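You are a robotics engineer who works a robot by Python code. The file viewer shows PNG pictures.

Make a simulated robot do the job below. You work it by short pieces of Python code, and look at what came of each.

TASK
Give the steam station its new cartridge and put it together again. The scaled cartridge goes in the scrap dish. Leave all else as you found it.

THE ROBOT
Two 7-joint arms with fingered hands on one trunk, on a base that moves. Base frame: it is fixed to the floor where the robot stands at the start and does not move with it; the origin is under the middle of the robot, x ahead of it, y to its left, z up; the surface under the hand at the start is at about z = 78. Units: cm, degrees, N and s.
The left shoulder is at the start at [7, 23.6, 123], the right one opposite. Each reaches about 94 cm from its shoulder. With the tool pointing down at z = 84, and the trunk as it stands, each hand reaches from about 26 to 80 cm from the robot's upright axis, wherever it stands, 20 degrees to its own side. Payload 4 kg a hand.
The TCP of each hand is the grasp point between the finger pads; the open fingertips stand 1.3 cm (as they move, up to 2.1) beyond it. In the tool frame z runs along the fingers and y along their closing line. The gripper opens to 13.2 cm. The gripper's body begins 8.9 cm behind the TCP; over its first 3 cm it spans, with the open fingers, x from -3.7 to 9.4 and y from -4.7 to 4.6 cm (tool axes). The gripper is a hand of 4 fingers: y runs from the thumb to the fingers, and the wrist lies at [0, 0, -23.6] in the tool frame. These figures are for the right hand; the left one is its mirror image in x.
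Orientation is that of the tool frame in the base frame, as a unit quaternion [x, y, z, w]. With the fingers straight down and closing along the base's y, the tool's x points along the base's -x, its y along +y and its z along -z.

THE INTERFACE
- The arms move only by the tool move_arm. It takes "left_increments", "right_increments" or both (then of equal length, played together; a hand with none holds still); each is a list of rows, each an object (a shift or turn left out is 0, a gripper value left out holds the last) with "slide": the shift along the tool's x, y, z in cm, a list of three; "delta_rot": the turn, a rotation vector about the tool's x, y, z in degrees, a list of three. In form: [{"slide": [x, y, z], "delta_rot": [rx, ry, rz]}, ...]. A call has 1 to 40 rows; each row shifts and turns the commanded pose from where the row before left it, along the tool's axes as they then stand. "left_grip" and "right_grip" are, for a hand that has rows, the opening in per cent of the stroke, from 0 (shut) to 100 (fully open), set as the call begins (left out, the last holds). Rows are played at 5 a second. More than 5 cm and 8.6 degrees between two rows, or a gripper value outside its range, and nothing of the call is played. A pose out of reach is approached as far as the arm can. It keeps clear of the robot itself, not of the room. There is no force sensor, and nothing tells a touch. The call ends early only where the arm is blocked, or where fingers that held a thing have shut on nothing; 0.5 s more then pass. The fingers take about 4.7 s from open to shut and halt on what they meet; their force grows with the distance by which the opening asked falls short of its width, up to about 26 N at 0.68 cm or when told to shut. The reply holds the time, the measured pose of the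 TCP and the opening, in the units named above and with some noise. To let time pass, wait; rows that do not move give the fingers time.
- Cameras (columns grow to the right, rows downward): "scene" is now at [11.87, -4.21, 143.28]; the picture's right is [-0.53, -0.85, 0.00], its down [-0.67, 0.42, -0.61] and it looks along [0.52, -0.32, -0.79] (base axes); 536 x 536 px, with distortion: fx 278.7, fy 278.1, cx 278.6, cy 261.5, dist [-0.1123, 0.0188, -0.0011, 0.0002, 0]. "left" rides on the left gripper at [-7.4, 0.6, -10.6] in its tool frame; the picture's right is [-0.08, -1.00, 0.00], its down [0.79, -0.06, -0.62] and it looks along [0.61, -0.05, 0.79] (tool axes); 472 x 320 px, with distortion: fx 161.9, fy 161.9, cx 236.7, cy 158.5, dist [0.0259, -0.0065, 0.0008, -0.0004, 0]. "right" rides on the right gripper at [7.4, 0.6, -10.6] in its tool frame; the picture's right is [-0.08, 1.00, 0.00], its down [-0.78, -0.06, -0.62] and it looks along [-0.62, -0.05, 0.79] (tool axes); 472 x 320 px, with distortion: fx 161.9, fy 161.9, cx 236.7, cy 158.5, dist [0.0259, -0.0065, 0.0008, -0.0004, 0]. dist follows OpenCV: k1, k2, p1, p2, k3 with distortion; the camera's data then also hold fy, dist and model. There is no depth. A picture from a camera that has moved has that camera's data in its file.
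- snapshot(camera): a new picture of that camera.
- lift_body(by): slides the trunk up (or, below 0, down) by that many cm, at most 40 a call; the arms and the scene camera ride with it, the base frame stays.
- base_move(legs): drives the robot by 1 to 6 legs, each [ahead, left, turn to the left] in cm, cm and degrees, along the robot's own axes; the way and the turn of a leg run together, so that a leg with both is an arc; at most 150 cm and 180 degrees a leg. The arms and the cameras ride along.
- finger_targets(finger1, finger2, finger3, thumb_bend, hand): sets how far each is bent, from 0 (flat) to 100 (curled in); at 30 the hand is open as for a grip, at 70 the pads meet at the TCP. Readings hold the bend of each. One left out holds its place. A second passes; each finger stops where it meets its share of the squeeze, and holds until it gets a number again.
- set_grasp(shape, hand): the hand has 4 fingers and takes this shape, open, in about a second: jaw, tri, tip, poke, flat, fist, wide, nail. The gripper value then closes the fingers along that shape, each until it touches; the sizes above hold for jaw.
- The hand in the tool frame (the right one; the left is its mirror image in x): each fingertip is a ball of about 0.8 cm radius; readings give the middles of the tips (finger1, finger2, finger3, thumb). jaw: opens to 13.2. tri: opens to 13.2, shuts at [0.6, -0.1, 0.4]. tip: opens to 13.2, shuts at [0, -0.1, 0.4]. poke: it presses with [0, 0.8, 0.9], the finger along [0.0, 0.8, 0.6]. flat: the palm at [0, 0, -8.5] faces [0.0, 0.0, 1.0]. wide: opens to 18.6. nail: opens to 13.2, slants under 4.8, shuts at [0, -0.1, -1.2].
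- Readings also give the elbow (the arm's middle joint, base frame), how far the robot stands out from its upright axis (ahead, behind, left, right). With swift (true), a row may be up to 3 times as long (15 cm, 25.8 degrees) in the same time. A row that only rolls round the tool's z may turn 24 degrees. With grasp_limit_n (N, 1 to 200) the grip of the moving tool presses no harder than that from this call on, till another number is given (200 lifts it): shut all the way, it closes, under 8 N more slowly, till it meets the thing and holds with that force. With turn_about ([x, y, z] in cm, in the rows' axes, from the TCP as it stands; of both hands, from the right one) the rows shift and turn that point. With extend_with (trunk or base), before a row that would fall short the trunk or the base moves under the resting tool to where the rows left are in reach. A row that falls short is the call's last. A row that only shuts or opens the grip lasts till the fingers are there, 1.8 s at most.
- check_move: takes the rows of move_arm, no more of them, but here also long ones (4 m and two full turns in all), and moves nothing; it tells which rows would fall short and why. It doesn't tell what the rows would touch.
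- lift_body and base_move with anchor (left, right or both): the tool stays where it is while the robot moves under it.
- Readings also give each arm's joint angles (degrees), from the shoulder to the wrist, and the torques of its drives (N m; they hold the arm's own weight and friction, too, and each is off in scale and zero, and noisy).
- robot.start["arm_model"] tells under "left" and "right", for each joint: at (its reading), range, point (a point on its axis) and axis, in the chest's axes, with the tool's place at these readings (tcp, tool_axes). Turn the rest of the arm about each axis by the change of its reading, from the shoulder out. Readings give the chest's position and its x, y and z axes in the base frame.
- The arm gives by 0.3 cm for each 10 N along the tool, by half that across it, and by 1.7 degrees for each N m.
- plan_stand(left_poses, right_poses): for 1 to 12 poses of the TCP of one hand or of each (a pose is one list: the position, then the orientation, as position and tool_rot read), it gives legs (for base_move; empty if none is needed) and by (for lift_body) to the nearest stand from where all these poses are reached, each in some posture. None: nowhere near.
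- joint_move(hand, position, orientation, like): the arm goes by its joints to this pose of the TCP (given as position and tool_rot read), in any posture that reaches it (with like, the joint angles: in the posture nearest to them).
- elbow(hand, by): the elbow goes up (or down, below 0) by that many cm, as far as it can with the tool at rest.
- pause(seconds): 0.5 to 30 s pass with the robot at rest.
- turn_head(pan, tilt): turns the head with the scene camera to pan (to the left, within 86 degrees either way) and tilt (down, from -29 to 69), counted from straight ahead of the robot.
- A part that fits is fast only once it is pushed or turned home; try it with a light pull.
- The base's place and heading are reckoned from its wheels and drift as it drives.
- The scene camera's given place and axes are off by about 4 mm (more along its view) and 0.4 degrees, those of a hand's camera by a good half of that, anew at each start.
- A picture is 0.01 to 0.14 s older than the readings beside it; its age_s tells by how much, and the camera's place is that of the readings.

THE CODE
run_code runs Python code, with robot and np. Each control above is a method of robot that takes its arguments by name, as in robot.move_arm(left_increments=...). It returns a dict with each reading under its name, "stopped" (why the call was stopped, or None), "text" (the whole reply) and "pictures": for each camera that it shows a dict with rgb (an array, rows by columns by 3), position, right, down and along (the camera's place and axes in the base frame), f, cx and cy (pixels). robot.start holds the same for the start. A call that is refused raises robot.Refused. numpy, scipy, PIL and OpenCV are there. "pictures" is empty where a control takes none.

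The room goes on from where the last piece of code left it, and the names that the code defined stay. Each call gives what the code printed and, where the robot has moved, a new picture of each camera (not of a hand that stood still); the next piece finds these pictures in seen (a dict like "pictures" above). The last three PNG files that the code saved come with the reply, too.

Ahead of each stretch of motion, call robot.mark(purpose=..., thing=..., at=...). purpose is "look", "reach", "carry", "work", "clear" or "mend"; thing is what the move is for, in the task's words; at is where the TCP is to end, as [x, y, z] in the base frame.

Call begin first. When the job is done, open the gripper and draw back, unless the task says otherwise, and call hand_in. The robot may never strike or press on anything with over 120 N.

Request:
begin()

```text
The code runs in /workdir/runs/start0.
clock: 0.0
left_position: [40.86, 3.85, 99.04]
left_tool_rot: [0.0, 1.0, 0.001, -0.001]
left_opening: 13.16
left_shape: jaw
left_bend: [30.0, 30.0, 30.0, 30.0]
left_fingertips: [[-2.32, 7.47, 0.51], [-0.03, 7.35, 0.5], [2.33, 7.32, 0.42], [-0.03, -7.66, 0.37]]
left_joint angles: [121.2, 17.2, -110.3, 120.8, -65.7, 20.2, -77.4]
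left_joint torques: [18.1, 1.41, 6.84, -3.2, -0.17, -0.08, 0.04]
left_elbow: [36.99, 31.09, 139.82]
right_position: [46.32, -42.9, 95.52]
right_tool_rot: [0.0, 1.0, 0.002, -0.001]
right_opening: 13.2
right_shape: jaw
right_bend: [30.0, 30.0, 30.0, 30.0]
right_fingertips: [[2.32, 7.35, 0.48], [0.02, 7.41, 0.55], [-2.28, 7.39, 0.5], [0.07, -7.51, 0.41]]
right_joint angles: [-32.5, 126.6, 15.5, 111.1, -58.1, 20.3, 42.5]
right_joint torques: [14.48, 11.44, 7.29, -3.79, 0.01, 0.31, 0.14]
right_elbow: [20.85, -50.75, 139.3]
trunk travel left (down, up): [-71.0, 23.0]
robot x, y, heading: [-0.11, 0.12, 0.0]
stands out: [51.8, 28.8, 38.0, 59.5]
chest position: [0.42, -0.11, 122.93]
chest axes: [[1.0, 0.0, -0.0032], [0.0, 1.0, 0.0013], [0.0032, -0.0013, 1.0]]
head pan, tilt: [-32.1, 52.2]
at 0 s; pictures: scene, right, left
```

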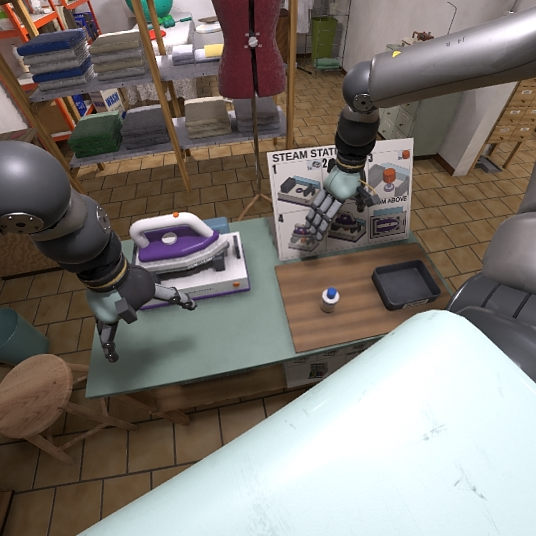

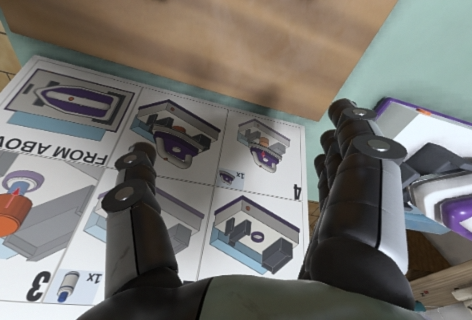

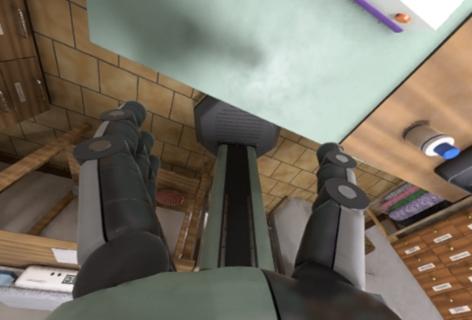

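```python
import numpy as np, cv2, os
from PIL import Image
print(robot.start.keys())
P=robot.start['pictures']
for k,v in P.items():
    print(k,{a:(b if a!='rgb' else b.shape) for a,b in v.items()})
def save(p,name,box=None,s=3,rot=False):
    im=p['rgb'] if isinstance(p,dict) else p
    im=np.asarray(im).astype(np.uint8)
    if box: im=im[box[1]:box[3],box[0]:box[2]]
    im=cv2.resize(im,None,fx=s,fy=s,interpolation=cv2.INTER_CUBIC)
    if rot: im=im[::-1,::-1]
    Image.fromarray(im).save(name)
save(P['scene'],'a.png',(255,130,455,330),5)
save(P['scene'],'b.png',(100,190,280,330),6)
save(P['right'],'c.png',None,3,True)
print(robot.start['arm_model'])
```

```text
dict_keys(['stopped', 'text', 'clock', 'left_position', 'left_tool_rot', 'left_opening', 'left_shape', 'left_bend', 'left_fingertips', 'left_joint angles', 'left_joint torques', 'left_elbow', 'right_position', 'right_tool_rot', 'right_opening', 'right_shape', 'right_bend', 'right_fingertips', 'right_joint angles', 'right_joint torques', 'right_elbow', 'trunk travel left (down, up)', 'robot x, y, heading', 'stands out', 'chest position', 'chest axes', 'head pan, tilt', 'pictures', 'arm_model'])
scene {'position': array([ 11.87,  -4.21, 143.28]), 'right': array([-5.315e-01, -8.471e-01,  6.000e-04]), 'down': array([-0.6711,  0.4207, -0.6104]), 'along': array([ 0.5168, -0.3248, -0.7921]), 'f': 278.7, 'cx': 278.6, 'cy': 261.5, 'fy': 278.1, 'dist': array([-0.1123,  0.0188, -0.0011,  0.0002,  0.    ]), 'model': 'radial', 'age_s': 0.021, 'rgb': (536, 536, 3)}
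right {'position': array([ 38.99, -42.46, 105.85]), 'right': array([7.820e-02, 9.969e-01, 4.000e-04]), 'down': array([ 0.7858, -0.0619,  0.6153]), 'along': array([ 0.6135, -0.0478, -0.7883]), 'f': 161.9, 'cx': 236.7, 'cy': 158.5, 'fy': 161.9, 'dist': array([ 0.0259, -0.0065,  0.0008, -0.0004,  0.    ]), 'model': 'radial', 'age_s': 0.042, 'rgb': (320, 472, 3)}
left {'position': array([ 48.18,   4.37, 109.55]), 'right': array([ 7.860e-02, -9.969e-01, -8.000e-04]), 'down': array([-0.784 , -0.0622,  0.6177]), 'along': array([-0.6158, -0.0479, -0.7864]), 'f': 161.9, 'cx': 236.7, 'cy': 158.5, 'fy': 161.9, 'dist': array([ 0.0259, -0.0065,  0.0008, -0.0004,  0.    ]), 'model': 'radial', 'age_s': 0.028, 'rgb': (320, 472, 3)}
{'left': {'at': [121.25, 17.19, -110.32, 120.81, -65.75, 20.2, -77.35], 'range': [[-66.0, 170.0], [-23.0, 147.0], [-147.0, 147.0], [2.0, 144.0], [-84.0, 84.0], [-115.0, 115.0], [-172.0, 172.0]], 'point': [[6.61, 16.39, 0.03], [6.61, 23.72, 0.02], [15.1, 26.8, 5.2], [36.23, 31.19, 16.83], [37.45, 4.74, 7.17], [40.13, 4.13, -0.18], [40.16, 4.12, -5.68]], 'axis': [[0.0, -1.0, 0.0013], [-0.5214, 0.0012, 0.8533], [-0.8152, -0.2962, -0.4978], [0.4014, 0.3306, -0.8541], [-0.914, 0.2046, -0.3503], [0.2186, 0.9758, -0.0004], [-0.0052, 0.0016, 1.0]], 'slides': [False, False, False, False, False, False, False], 'tcp': [40.26, 4.1, -23.82], 'tool_axes': [[-1.0, -0.0004, -0.0052], [-0.0004, 1.0, -0.0016], [0.0052, -0.0016, -1.0]]}, 'right': {'at': [-32.48, 126.6, 15.53, 111.07, -58.08, 20.3, 42.46], 'range': [[-66.0, 170.0], [-23.0, 147.0], [-147.0, 147.0], [2.0, 144.0], [-84.0, 84.0], [-115.0, 115.0], [-172.0, 172.0]], 'point': [[6.61, -16.06, 0.07], [6.61, -23.39, 0.08], [9.93, -31.74, 5.34], [20.59, -50.75, 16.58], [43.66, -40.68, 3.88], [45.54, -42.7, -3.47], [45.57,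 -42.71, -8.97]], 'axis': [[0.0, -1.0, 0.0013], [-0.8453, 0.0007, 0.5343], [0.3185, -0.8022, 0.505], [0.1869, 0.5755, 0.7962], [0.6313, -0.6913, 0.3515], [0.7377, 0.6751, 0.0029], [0.0054, -0.0016, -1.0]], 'slides': [False, False, False, False, False, False, False], 'tcp': [45.66, -42.74, -27.1], 'tool_axes': [[-1.0, -0.0002, -0.0054], [-0.0002, 1.0, -0.0016], [0.0054, -0.0016, -1.0]]}}
at 0 s; pictures: a.png, b.png, c.png
```

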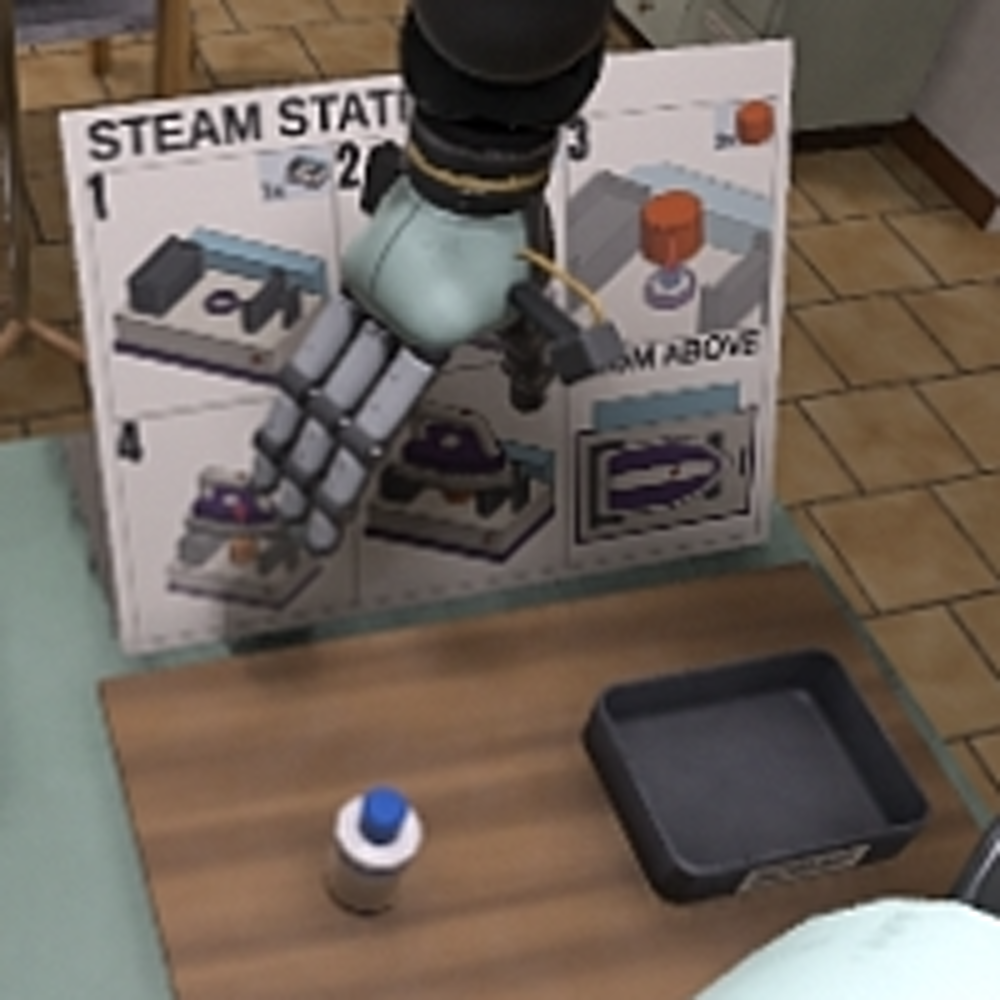

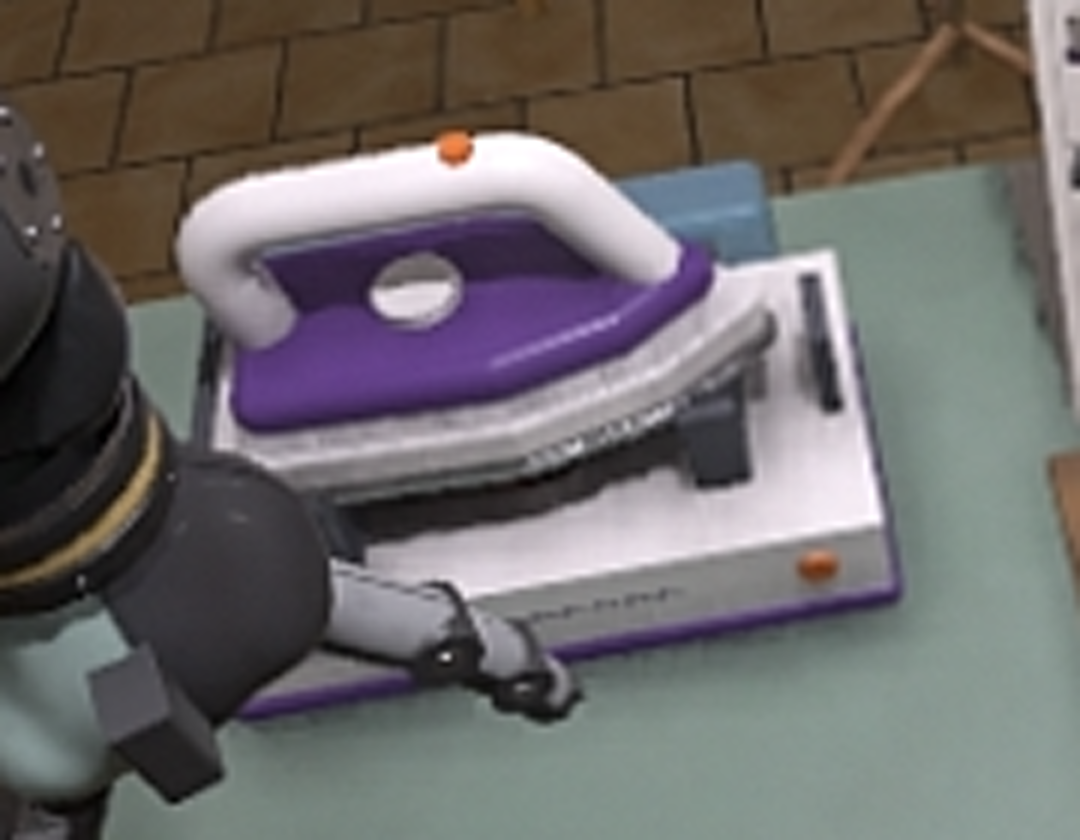

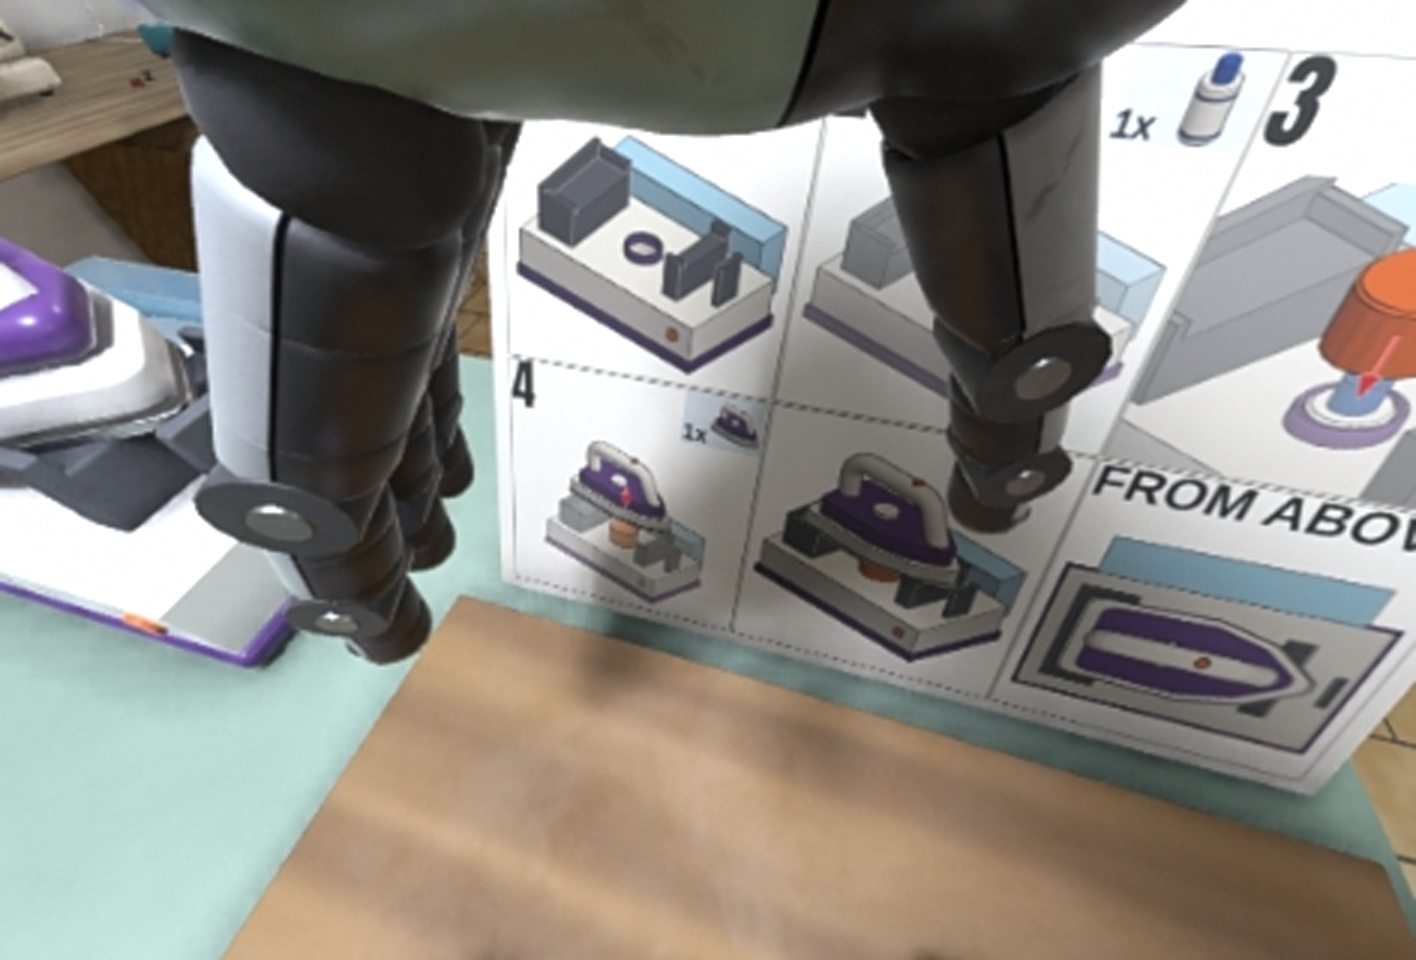

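```python
from scipy.spatial.transform import Rotation as Rot
def K_(p): return np.array([[p['f'],0,p['cx']],[0,p.get('fy',p['f']),p['cy']],[0,0,1.]])
def Rc(p): return np.array([p['right'],p['down'],p['along']],float)
def ray(p,u,v):
    x=cv2.undistortPointsIter(np.array([[[u,v]]],float),K_(p),np.array(p['dist'],float),None,None,(3,100,1e-9))[0,0]
    d=Rc(p).T@np.array([x[0],x[1],1.]); return np.array(p['position'],float),d/np.linalg.norm(d)
def onz(p,u,v,z):
    o,d=ray(p,u,v); return o+d*(z-o[2])/d[2]
def proj(p,X):
    X=np.atleast_2d(np.array(X,float)); c=(X-p['position'])@Rc(p).T
    uv,_=cv2.projectPoints(c,np.zeros(3),np.zeros(3),K_(p),np.array(p['dist'],float)); return uv[:,0]
def tri(*obs):
    A=np.zeros((3,3));b=np.zeros(3);rs=[]
    for p,u,v in obs:
        o,d=ray(p,u,v);M=np.eye(3)-np.outer(d,d);A+=M;b+=M@o;rs.append((o,M))
    X=np.linalg.solve(A,b); return X,[round(float(np.linalg.norm(M@(X-o))),2) for o,M in rs]
def avg(cam,n=6):
    ps=[robot.snapshot(camera=cam)['pictures'][cam] for _ in range(n)]
    p=dict(ps[0]); p['rgb']=np.mean([q['rgb'].astype(float) for q in ps],0)
    for k in ('position','right','down','along'): p[k]=np.mean([q[k] for q in ps],0)
    return p
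def view(p,name,box=None,s=4,pts=None,lines=None,grid=10,gamma=1.0):
    im=np.asarray(p['rgb']).astype(np.float32)
    H,W=im.shape[:2]
    if box is None: box=(0,0,W,H)
    im=im[box[1]:box[3],box[0]:box[2]]
    im=cv2.resize(im,None,fx=s,fy=s,interpolation=cv2.INTER_CUBIC)
    im=(np.clip(im/255,0,1)**gamma*255).astype(np.uint8).copy()
    f=lambda u,v:(int(round((u-box[0]+.5)*s-.5)),int(round((v-box[1]+.5)*s-.5)))
    if grid:
        for u in range((box[0]//grid+1)*grid,box[2],grid):
            x=f(u,0)[0]; cv2.line(im,(x,0),(x,7),(255,255,0),1); cv2.putText(im,str(u),(x-10,18),0,0.36,(255,255,0),1)
            for v in range((box[1]//grid+1)*grid,box[3],grid): cv2.circle(im,f(u,v),1,(255,255,0),-1)
        for v in range((box[1]//grid+1)*grid,box[3],grid):
            y=f(0,v)[1]; cv2.line(im,(0,y),(7,y),(255,255,0),1); cv2.putText(im,str(v),(9,y+4),0,0.36,(255,255,0),1)
    if pts is not None:
        for u,v in proj(p,pts): cv2.circle(im,f(u,v),2,(255,0,0),-1)
    if lines is not None:
        for L in lines:
            uv=proj(p,L)
            for a,b in zip(uv[:-1],uv[1:]): cv2.line(im,f(*a),f(*b),(0,255,0),1,cv2.LINE_AA)
    Image.fromarray(im).save(name)
np.set_printoptions(precision=2,suppress=True)
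S0=avg('scene');R0=avg('right');L0=avg('left')
view(S0,'a.png',(110,195,270,320),8)
view(R0,'b.png',(340,80,472,260),6)
view(L0,'c.png',(300,0,472,190),6)
print(robot.snapshot(camera='scene')['text'])
```

```text
taken
at 0 s; pictures: a.png, b.png, c.png
```

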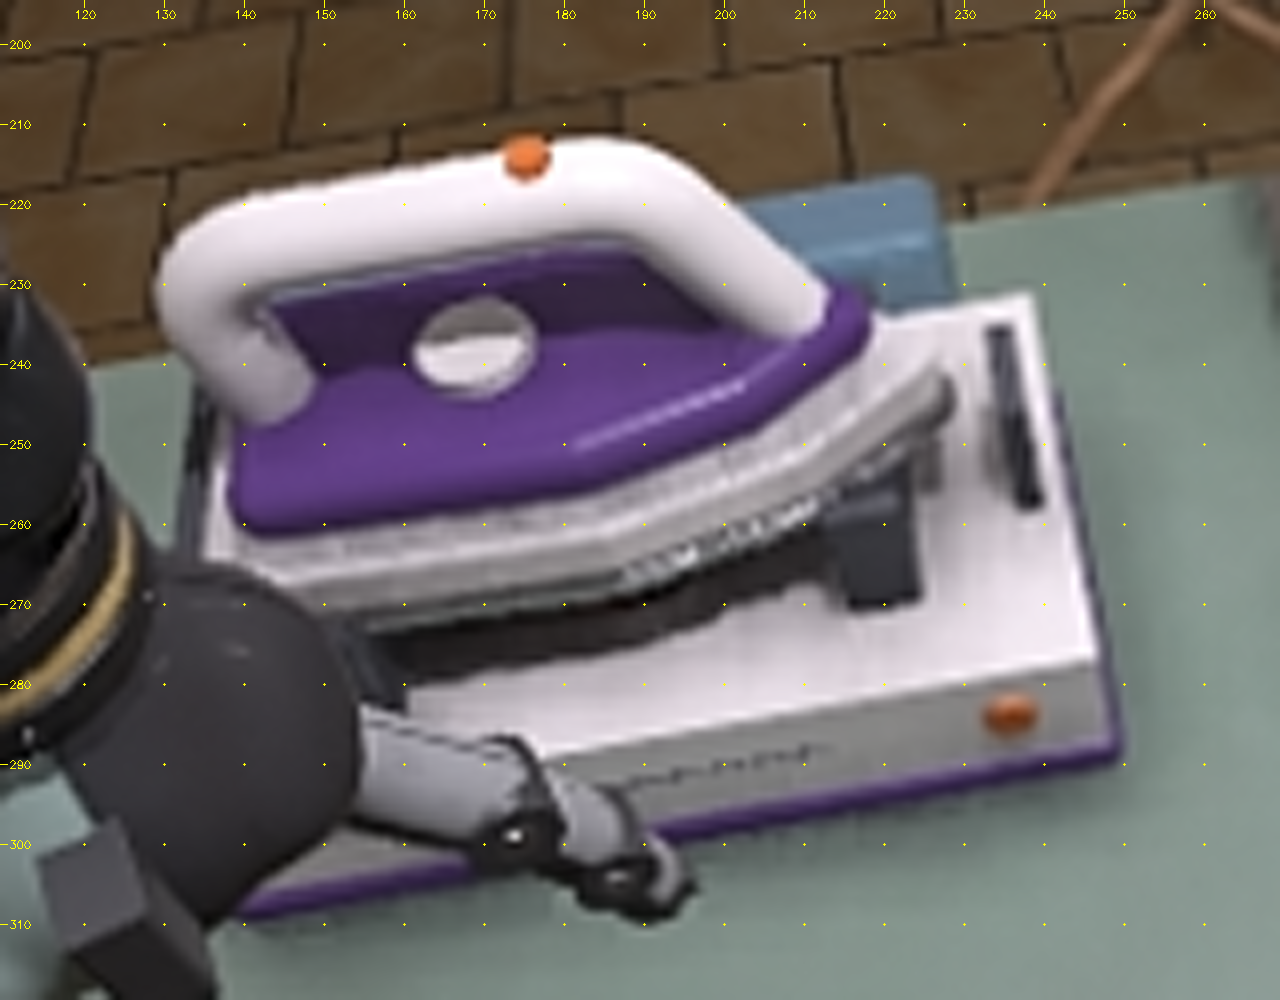

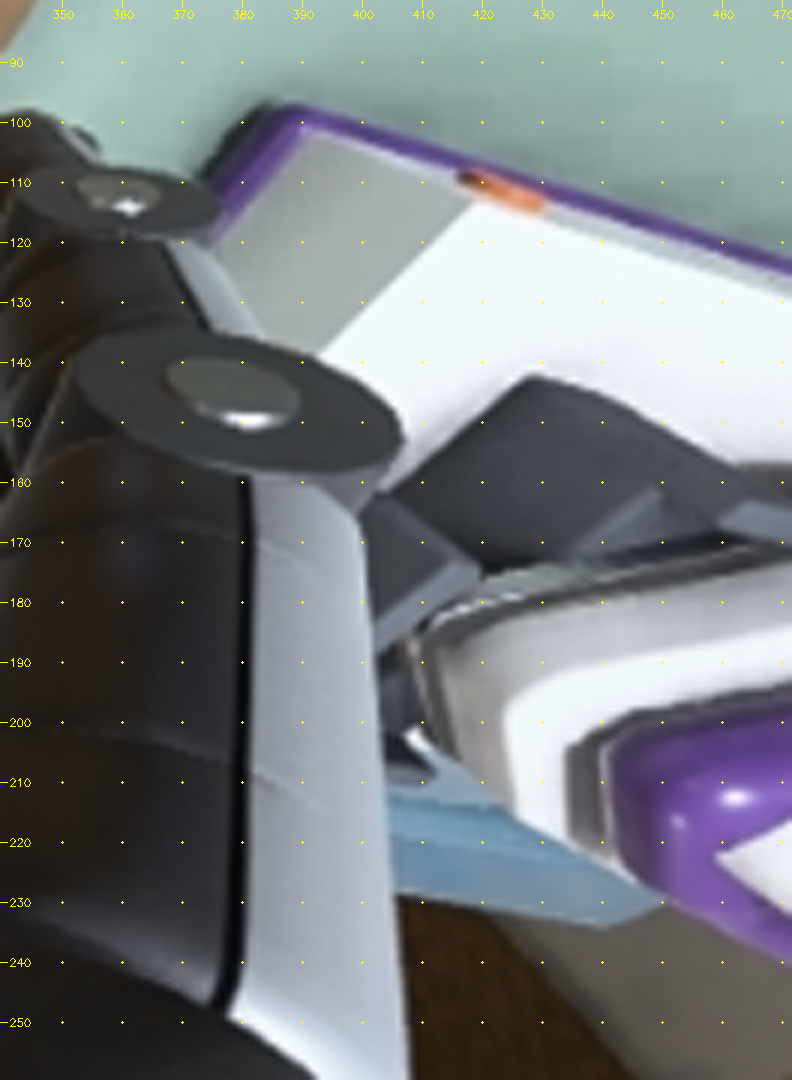

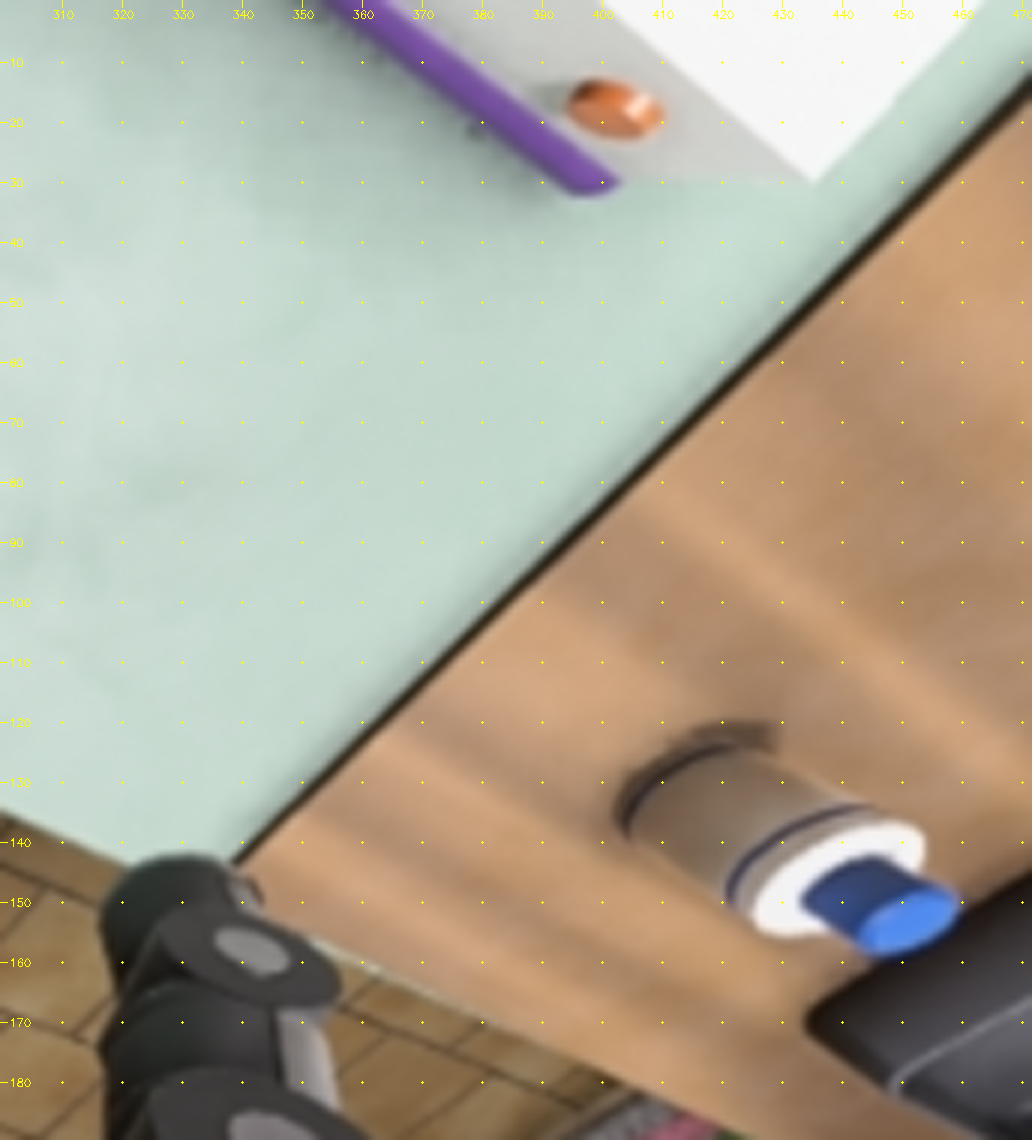

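```python
print('top corner',tri((S0,246.2,276.8),(R0,419,113.5),(L0,435,30)))
print('lamp',tri((S0,235.8,284),(R0,423,111.5),(L0,402,18)))
print('bottom corner',tri((S0,249.5,289),(R0,387,97.5),(L0,398,31.5)))
print('iron tip',tri((S0,228.5,244),(R0,408,187)))
print('tank corner',tri((S0,225.5,216.5),(R0,441,234)))
for nm,uv in dict(fl=(138,309.5),fr=(249.5,290)).items(): print(nm,onz(S0,*uv,78))
view(S0,'a.png',(270,240,450,360),7)
view(S0,'b.png',(70,200,310,420),5,grid=20)
view(S0,'c.png',(260,130,430,270),7,grid=None)
```

```text
top corner (array([ 49.91, -18.71,  84.86]), [0.29, 0.27, 0.13])
lamp (array([ 50.81, -15.85,  82.61]), [0.27, 0.28, 0.09])
bottom corner (array([ 49.66, -18.96,  79.1 ]), [0.28, 0.31, 0.1])
iron tip (array([ 59.2 , -18.54,  89.05]), [0.14, 0.14])
tank corner (array([ 60.61, -19.63,  96.13]), [0.57, 0.57])
fl [60.68  9.72 78.  ]
fr [ 50.31 -18.94  78.  ]
at 0 s; pictures: a.png, b.png, c.png
```

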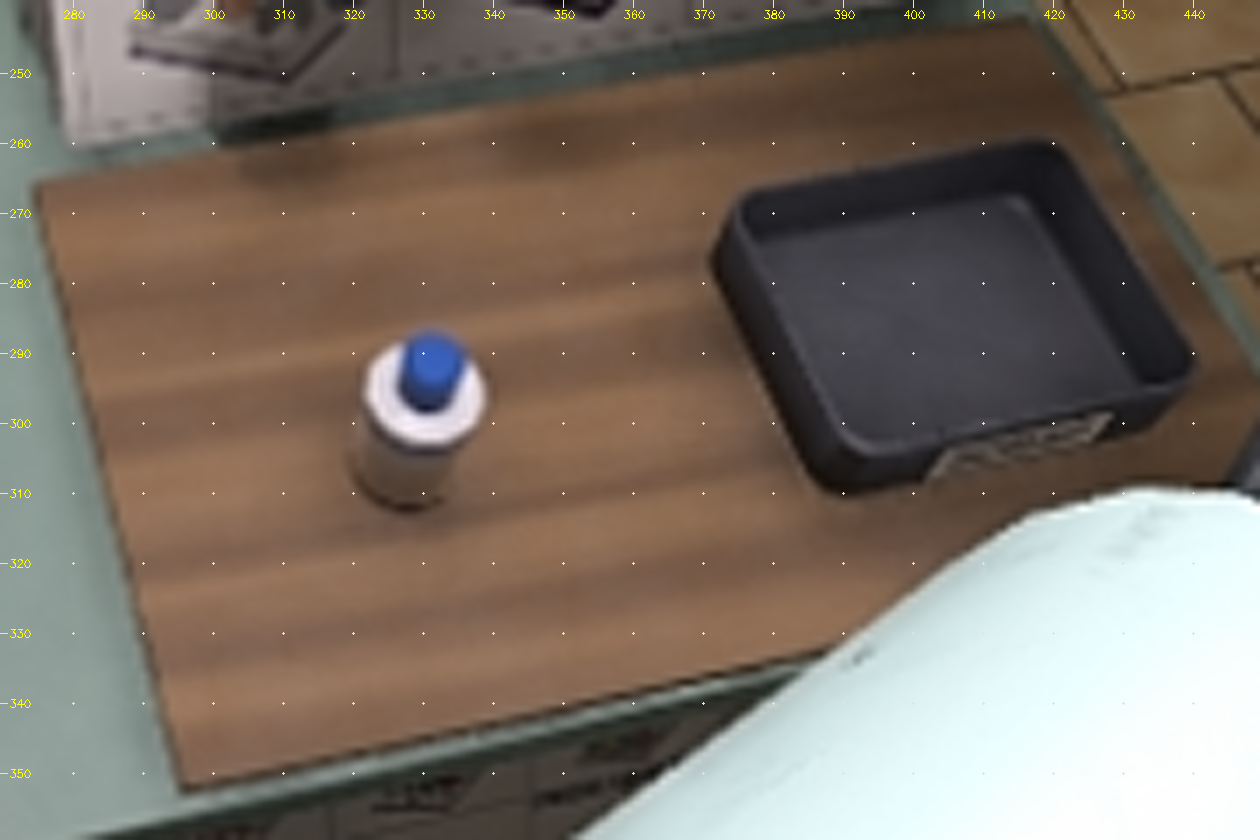

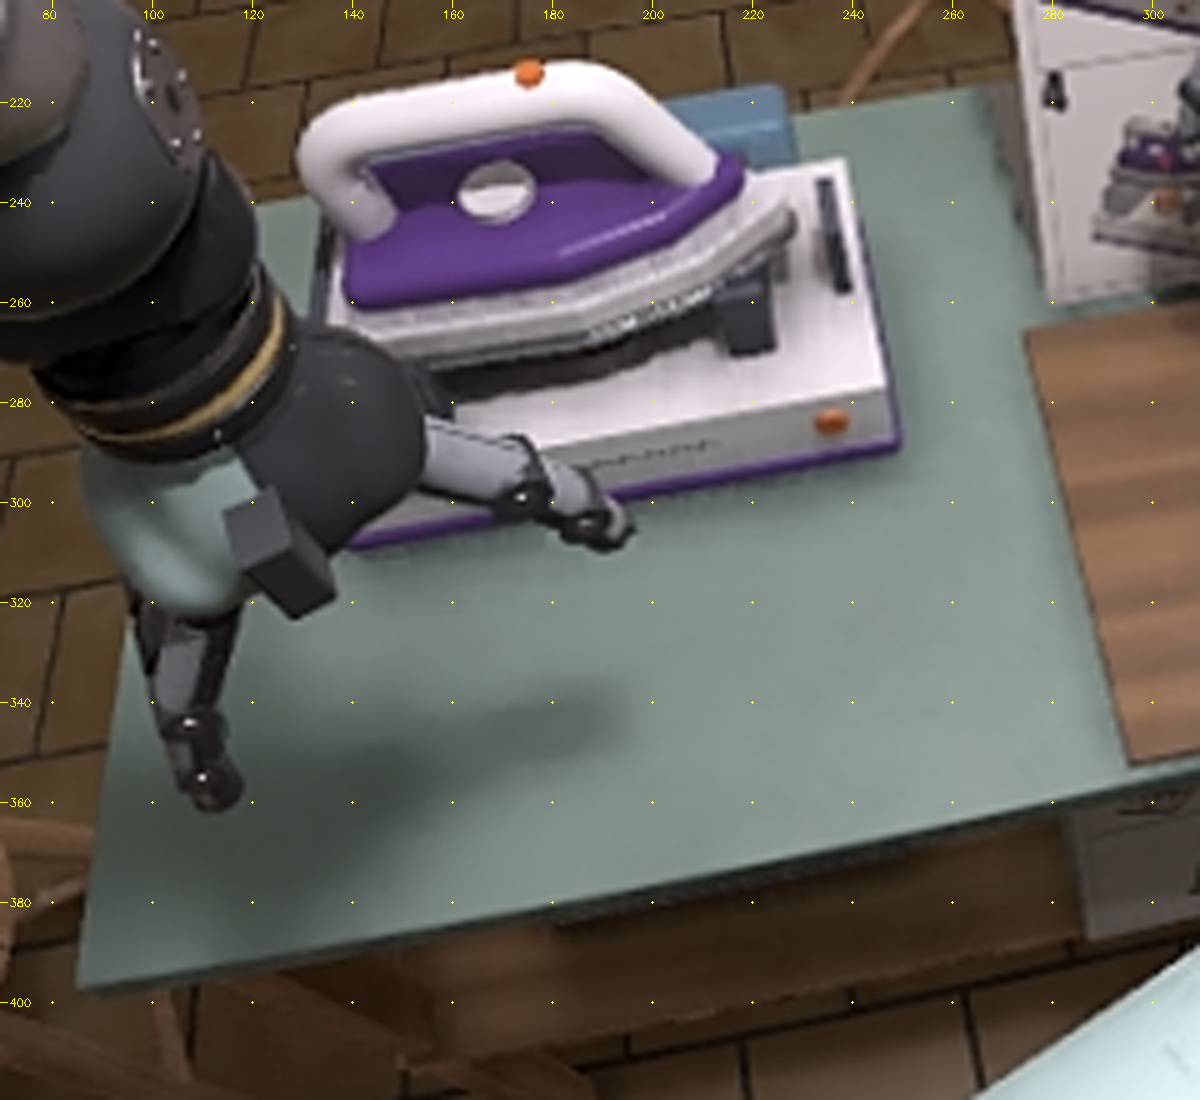

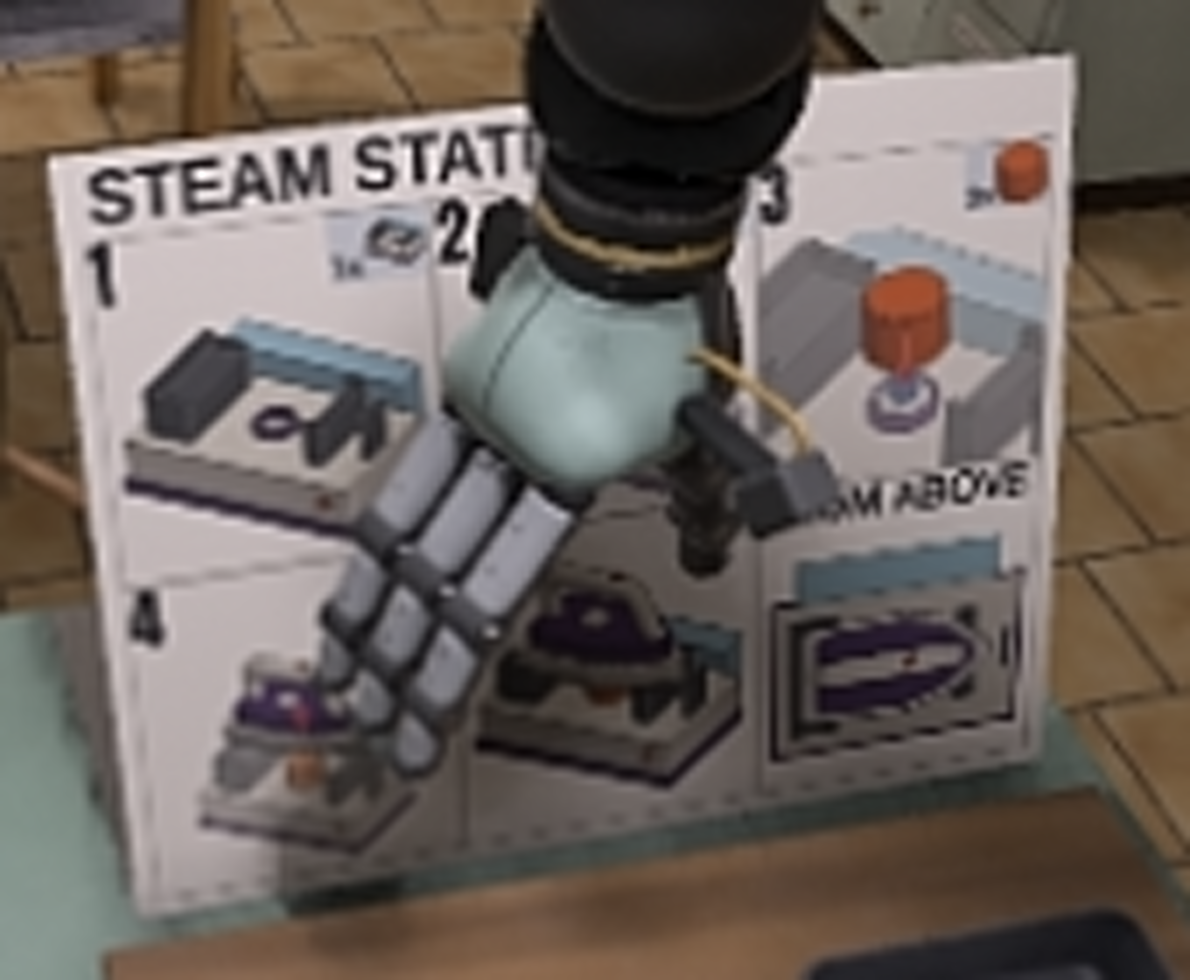

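```python
zt=84.86
c1=onz(S0,246.2,276.8,zt);c2=onz(S0,238.5,231.3,zt);c3=onz(S0,179,288.5,zt)
print(c1,c2,c3,np.linalg.norm(c2-c1),np.degrees(np.arctan2(*(c2-c1)[1::-1])),np.degrees(np.arctan2(*(c3-c1)[1::-1])))
for nm,uv in dict(t_fl=(85,397),t_f=(295,354),t_bl=(121,240),t_b=(266,217),t_br=(411,231),mat_bl=(274.3,266),mat_fl=(295.5,352.5),mat_br=(416,243),board_l=(279,260.5),board_r=(409,238.5)).items(): print(nm,onz(S0,*uv,78))
print('mat corner',tri((S0,274.3,266),(R0,318.5,121)))
print('new top',tri((S0,331.7,290.8),(L0,451.2,153.2)))
print('new shoulder',tri((S0,330.2,295.5),(L0,439.2,146)))
print('new bot',tri((S0,327.3,305.5),(L0,416,131.5)))
yaw=-20;A=np.array([np.cos(np.radians(yaw)),np.sin(np.radians(yaw)),0]);Lf=np.array([-A[1],A[0],0]);Z=np.array([0,0,1.])
cm=(c1+c2)/2
def onpl(p,u,v,X0,n):
    o,d=ray(p,u,v); return o+d*((X0-o)@n)/(d@n)
for nm,uv in dict(btn=(175.2,214),h_front=(185,218),h_mid=(163,222),h_back=(141,226),h_backbend=(135,231),foot_back=(143,243),foot_front=(208,233),dial=(169,237),tip=(228.5,244),top=(163,215.5),bot=(164,228.3),wall=(235,240)).items():
    X=onpl(S0,*uv,cm,A); print(nm,X,round((X-cm)@Lf,2))
for uv in [(374,267),(419,259),(440,293),(392,305)]: print(onz(S0,*uv,82.5))
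```

```text
[ 50.19 -18.56  84.86] [ 65.54 -24.2   84.86] [55.96 -2.54 84.86] 16.348190325521458 -20.164505488443123 70.19828776166496
t_fl [44.71 27.45 78.  ]
t_f [ 28.79 -19.48  78.  ]
t_bl [89.35  8.01 78.  ]
t_b [ 72.86 -37.49  78.  ]
t_br [ 41.92 -75.11  78.  ]
mat_bl [ 53.72 -29.03  78.  ]
mat_fl [ 29.04 -19.78  78.  ]
mat_br [ 37.37 -72.34  78.  ]
board_l [ 54.72 -31.28  78.  ]
board_r [ 39.96 -71.85  78.  ]
mat corner (array([ 53.  , -28.75,  78.71]), [0.22, 0.22])
new top (array([ 34.47, -33.32,  86.82]), [0.07, 0.07])
new shoulder (array([ 34.5 , -33.29,  84.68]), [0.04, 0.04])
new bot (array([ 34.59, -33.41,  79.52]), [0.04, 0.04])
btn [ 62.4   -8.91 101.72] 13.27
h_front [ 61.8  -10.58 100.13] 11.5
h_mid [63.52 -5.85 99.97] 16.53
h_back [65.25 -1.1  99.84] 21.58
h_backbend [65.88  0.63 98.64] 23.42
foot_back [65.78  0.37 94.42] 23.15
foot_front [ 60.4  -14.42  94.26] 7.41
dial [63.56 -5.72 95.  ] 16.67
tip [ 58.93 -18.47  89.14] 3.1
top [ 63.32  -6.4  101.84] 15.94
bot [63.65 -5.49 98.03] 16.91
wall [ 58.3  -20.19  90.26] 1.27
[ 35.97 -50.32  82.5 ]
[ 30.98 -63.56  82.5 ]
[ 20.09 -59.49  82.5 ]
[ 24.74 -45.87  82.5 ]
at 0 s; pictures: none, as the robot has not moved
```

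```python
from scipy.spatial.transform import Slerp
from scipy.interpolate import BSpline
ST=dict(robot.start); LOG=[]
def upd(r):
    global ST
    ST={**ST,**{k:v for k,v in r.items() if k!='pictures'}}; LOG.append(ST); return r
def meas(h): return np.array(ST[h+'_position'],float),Rot.from_quat(ST[h+'_tool_rot'])
CMD={h:meas(h) for h in('left','right')}
DOWN=Rot.from_quat([0,1,0,0])
def Rd(deg): return Rot.from_euler('z',deg,degrees=True)*DOWN
def dense(p0,wps,rad):
    P=[np.array(p0,float)]+[np.array(w,float) for w in wps]; out=[P[0]]
    for i in range(1,len(P)-1):
        a,b,c=P[i-1],P[i],P[i+1]; la,lc=np.linalg.norm(a-b),np.linalg.norm(c-b)
        r=rad[i-1] if np.ndim(rad) else rad
        s=b+(a-b)/la*min(r,la*.5 if i>1 else la*.95); e=b+(c-b)/lc*min(r,lc*.5 if i<len(P)-2 else lc*.95)
        for t in np.linspace(0,1,15): out.append((1-t)**2*s+2*t*(1-t)*b+t*t*e)
    out.append(P[-1]); return np.array(out)
def prof(n,ramp=.25):
    t=(np.arange(n)+.5)/n; v=np.minimum(1,np.minimum(t,1-t)/ramp+.08); return np.cumsum(v)/v.sum()
def path(h,wps,R1=None,n=None,v=3.0,w=7.0,rad=5,rs=(0,1),start=None):
    p0,R0_=start or CMD[h]; R1=R0_ if R1 is None else R1
    D=dense(p0,wps,rad); s=np.r_[0,np.cumsum(np.linalg.norm(np.diff(D,axis=0),axis=1))]
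    rv=(R1*R0_.inv()).as_rotvec(); ang=np.degrees(np.linalg.norm(rv))
    if n is None: n=max(2,int(np.ceil(1.3*max(s[-1]/v,ang/w/(rs[1]-rs[0])))))
    out=[]
    for f in prof(n):
        p=np.array([np.interp(f*s[-1],s,D[:,k]) for k in range(3)]); g=np.clip((f-rs[0])/(rs[1]-rs[0]),0,1)
        out.append((p,Rot.from_rotvec(rv*g)*R0_))
    return out
def rows(h,poses,start=None):
    p,R=start or CMD[h]; out=[]
    for q,Q in poses:
        out.append({'slide':[float(x) for x in R.inv().apply(q-p)],'delta_rot':[float(x) for x in (R.inv()*Q).as_rotvec(degrees=True)]}); p,R=q,Q
    return out
def rep(h):
    p,R=meas(h); print(h,'pos',p,'err',p-CMD[h][0],'rot err',(R*CMD[h][1].inv()).as_rotvec(degrees=True),'open',ST[h+'_opening'],'bend',ST[h+'_bend'])
    print('   q',ST[h+'_joint angles'],'tau',ST[h+'_joint torques'],'elbow',ST[h+'_elbow']); print('   tips',ST[h+'_fingertips'])
def play(left=None,right=None,**kw):
    a={}
    if left and right:
        n=max(len(left),len(right)); left=left+[left[-1]]*(n-len(left)); right=right+[right[-1]]*(n-len(right))
    if left: a['left_increments']=rows('left',left)
    if right: a['right_increments']=rows('right',right)
    r=upd(robot.move_arm(**a,**kw))
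    print('t',r['clock'],'stopped',r['stopped'],'chest',r['chest position'])
    for h,x in(('left',left),('right',right)):
        if x:
            CMD[h]=x[-1]; rep(h)
            if r['stopped']: CMD[h]=meas(h)
    if r['stopped']: print(r['text'])
    return r
def hold(h,n=1): return [CMD[h]]*n
G=np.array([63.5,-5.8,100.])
pl=path('left',[[46,1.7,107.5],G+[0,0,7.5]],Rd(70),rad=7)
print(len(pl)); print(robot.check_move(left_increments=rows('left',pl+[(G,Rd(70))]))['text'])
pr=path('right',[[48,-35,101],[62.5,-8.5,100],[62.5,-8.5,88]],Rd(70))
print(robot.check_move(right_increments=rows('right',pr))['text'])
for p,R in pl: print(p,round((p-cm)@A,1),[ (round((R.apply(t)+p-cm)@A,1),round((R.apply(t)+p)[2],1)) for t in ([0,-8.5,1.3],[-4,8,1.3])])
```

```text
14
every row is in reach
left fingertips at the last pose, as now bent (base frame): [[57.3, -1.0, 99.4], [56.5, -3.2, 99.5], [55.7, -5.4, 99.5], [70.6, -8.3, 99.6]]
right hand would fall short: row 12, 13, 14, 15, 16, 17, 18, 19, 21 (row 12: joint 1, 2, 5 at its end (1 is at the shoulder); short by 1.4 cm and 2.0 degrees; another posture of the arm reaches the last pose; with extend_with the robot looks for a place from which the rows are in reach)
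right fingertips at the last pose, as now bent (base frame): [[54.6, -8.2, 87.4], [55.4, -6.0, 87.4], [56.2, -3.8, 87.4], [69.4, -11.1, 87.6]]
[41.15  3.73 99.51] -24.3 [(np.float64(-21.2), np.float64(98.2)), (np.float64(-23.5), np.float64(98.2))]
[ 41.8    3.46 100.59] -23.6 [(np.float64(-20.0), np.float64(99.3)), (np.float64(-23.3), np.float64(99.3))]
[ 42.84   3.02 102.26] -22.5 [(np.float64(-18.3), np.float64(100.9)), (np.float64(-22.9), np.float64(101.0))]
[ 44.38   2.37 104.17] -20.8 [(np.float64(-15.8), np.float64(102.9)), (np.float64(-22.3), np.float64(102.9))]
[ 46.23   1.59 105.72] -18.8 [(np.float64(-13.1), np.float64(104.4)), (np.float64(-21.2), np.float64(104.4))]
[ 48.34   0.69 106.8 ] -16.5 [(np.float64(-10.1), np.float64(105.5)), (np.float64(-19.9), np.float64(105.5))]
[ 50.61  -0.28 107.37] -14.0 [(np.float64(-7.1), np.float64(106.1)), (np.float64(-18.3), np.float64(106.1))]
[ 52.94  -1.27 107.5 ] -11.5 [(np.float64(-4.1), np.float64(106.2)), (np.float64(-16.6), np.float64(106.2))]
[ 55.27  -2.27 107.5 ] -9.0 [(np.float64(-1.1), np.float64(106.2)), (np.float64(-14.9), np.float64(106.2))]
[ 57.6   -3.27 107.5 ] -6.4 [(np.float64(1.7), np.float64(106.2)), (np.float64(-13.0), np.float64(106.2))]
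[ 59.94  -4.27 107.5 ] -3.9 [(np.float64(4.5), np.float64(106.2)), (np.float64(-11.1), np.float64(106.2))]
[ 61.79  -5.07 107.5 ] -1.9 [(np.float64(6.6), np.float64(106.2)), (np.float64(-9.5), np.float64(106.2))]
[ 62.98  -5.58 107.5 ] -0.6 [(np.float64(7.9), np.float64(106.2)), (np.float64(-8.5), np.float64(106.2))]
[ 63.5  -5.8 107.5] -0.0 [(np.float64(8.5), np.float64(106.2)), (np.float64(-8.0), np.float64(106.2))]
at 0 s; pictures: scene
```

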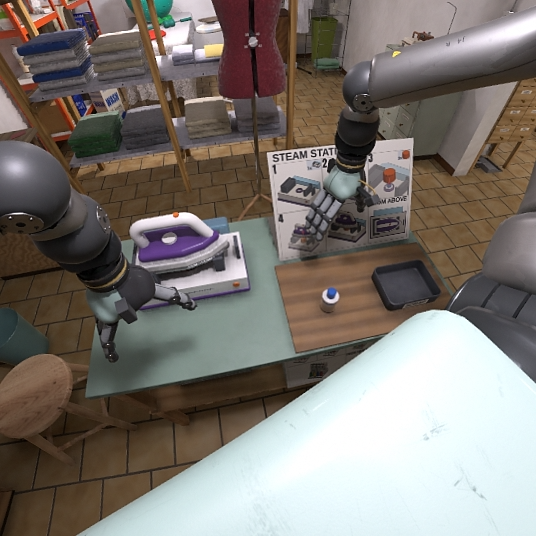

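```python
robot.mark(purpose='reach',thing="iron of the steam station",at=[63.5,-5.8,100.0])
pl=path('left',[[46,1.7,107],G+[0,0,6.5]],Rd(70),rad=7)
r=play(left=pl,left_grip=62)
S1=avg('scene');L1=avg('left')
axis=[[G+Lf*t for t in np.linspace(-6,6,5)]]
view(S1,'a.png',(100,150,280,320),6,lines=axis)
view(L1,'b.png',None,3,lines=axis,pts=[G],grid=20)
```

```text
t 4.0 stopped None chest [0.46, -0.23, 122.91]
left pos [ 63.37  -5.67 106.51] err [-0.13  0.13  0.01] rot err [-0.13  0.19  0.05] open 8.21 bend [45.0, 45.0, 45.0, 46.0]
   q [119.7, -18.9, -135.8, 44.7, -69.2, 58.5, -47.2] tau [23.99, 6.03, 2.04, -6.71, -0.2, -0.12, 0.07] elbow [35.76, 10.08, 137.32]
   tips [[-2.36, 4.86, 0.61], [0.01, 4.9, 0.59], [2.37, 4.98, 0.55], [0.09, -5.13, 0.45]]
at 4 s; pictures: scene, left, a.png, b.png
```

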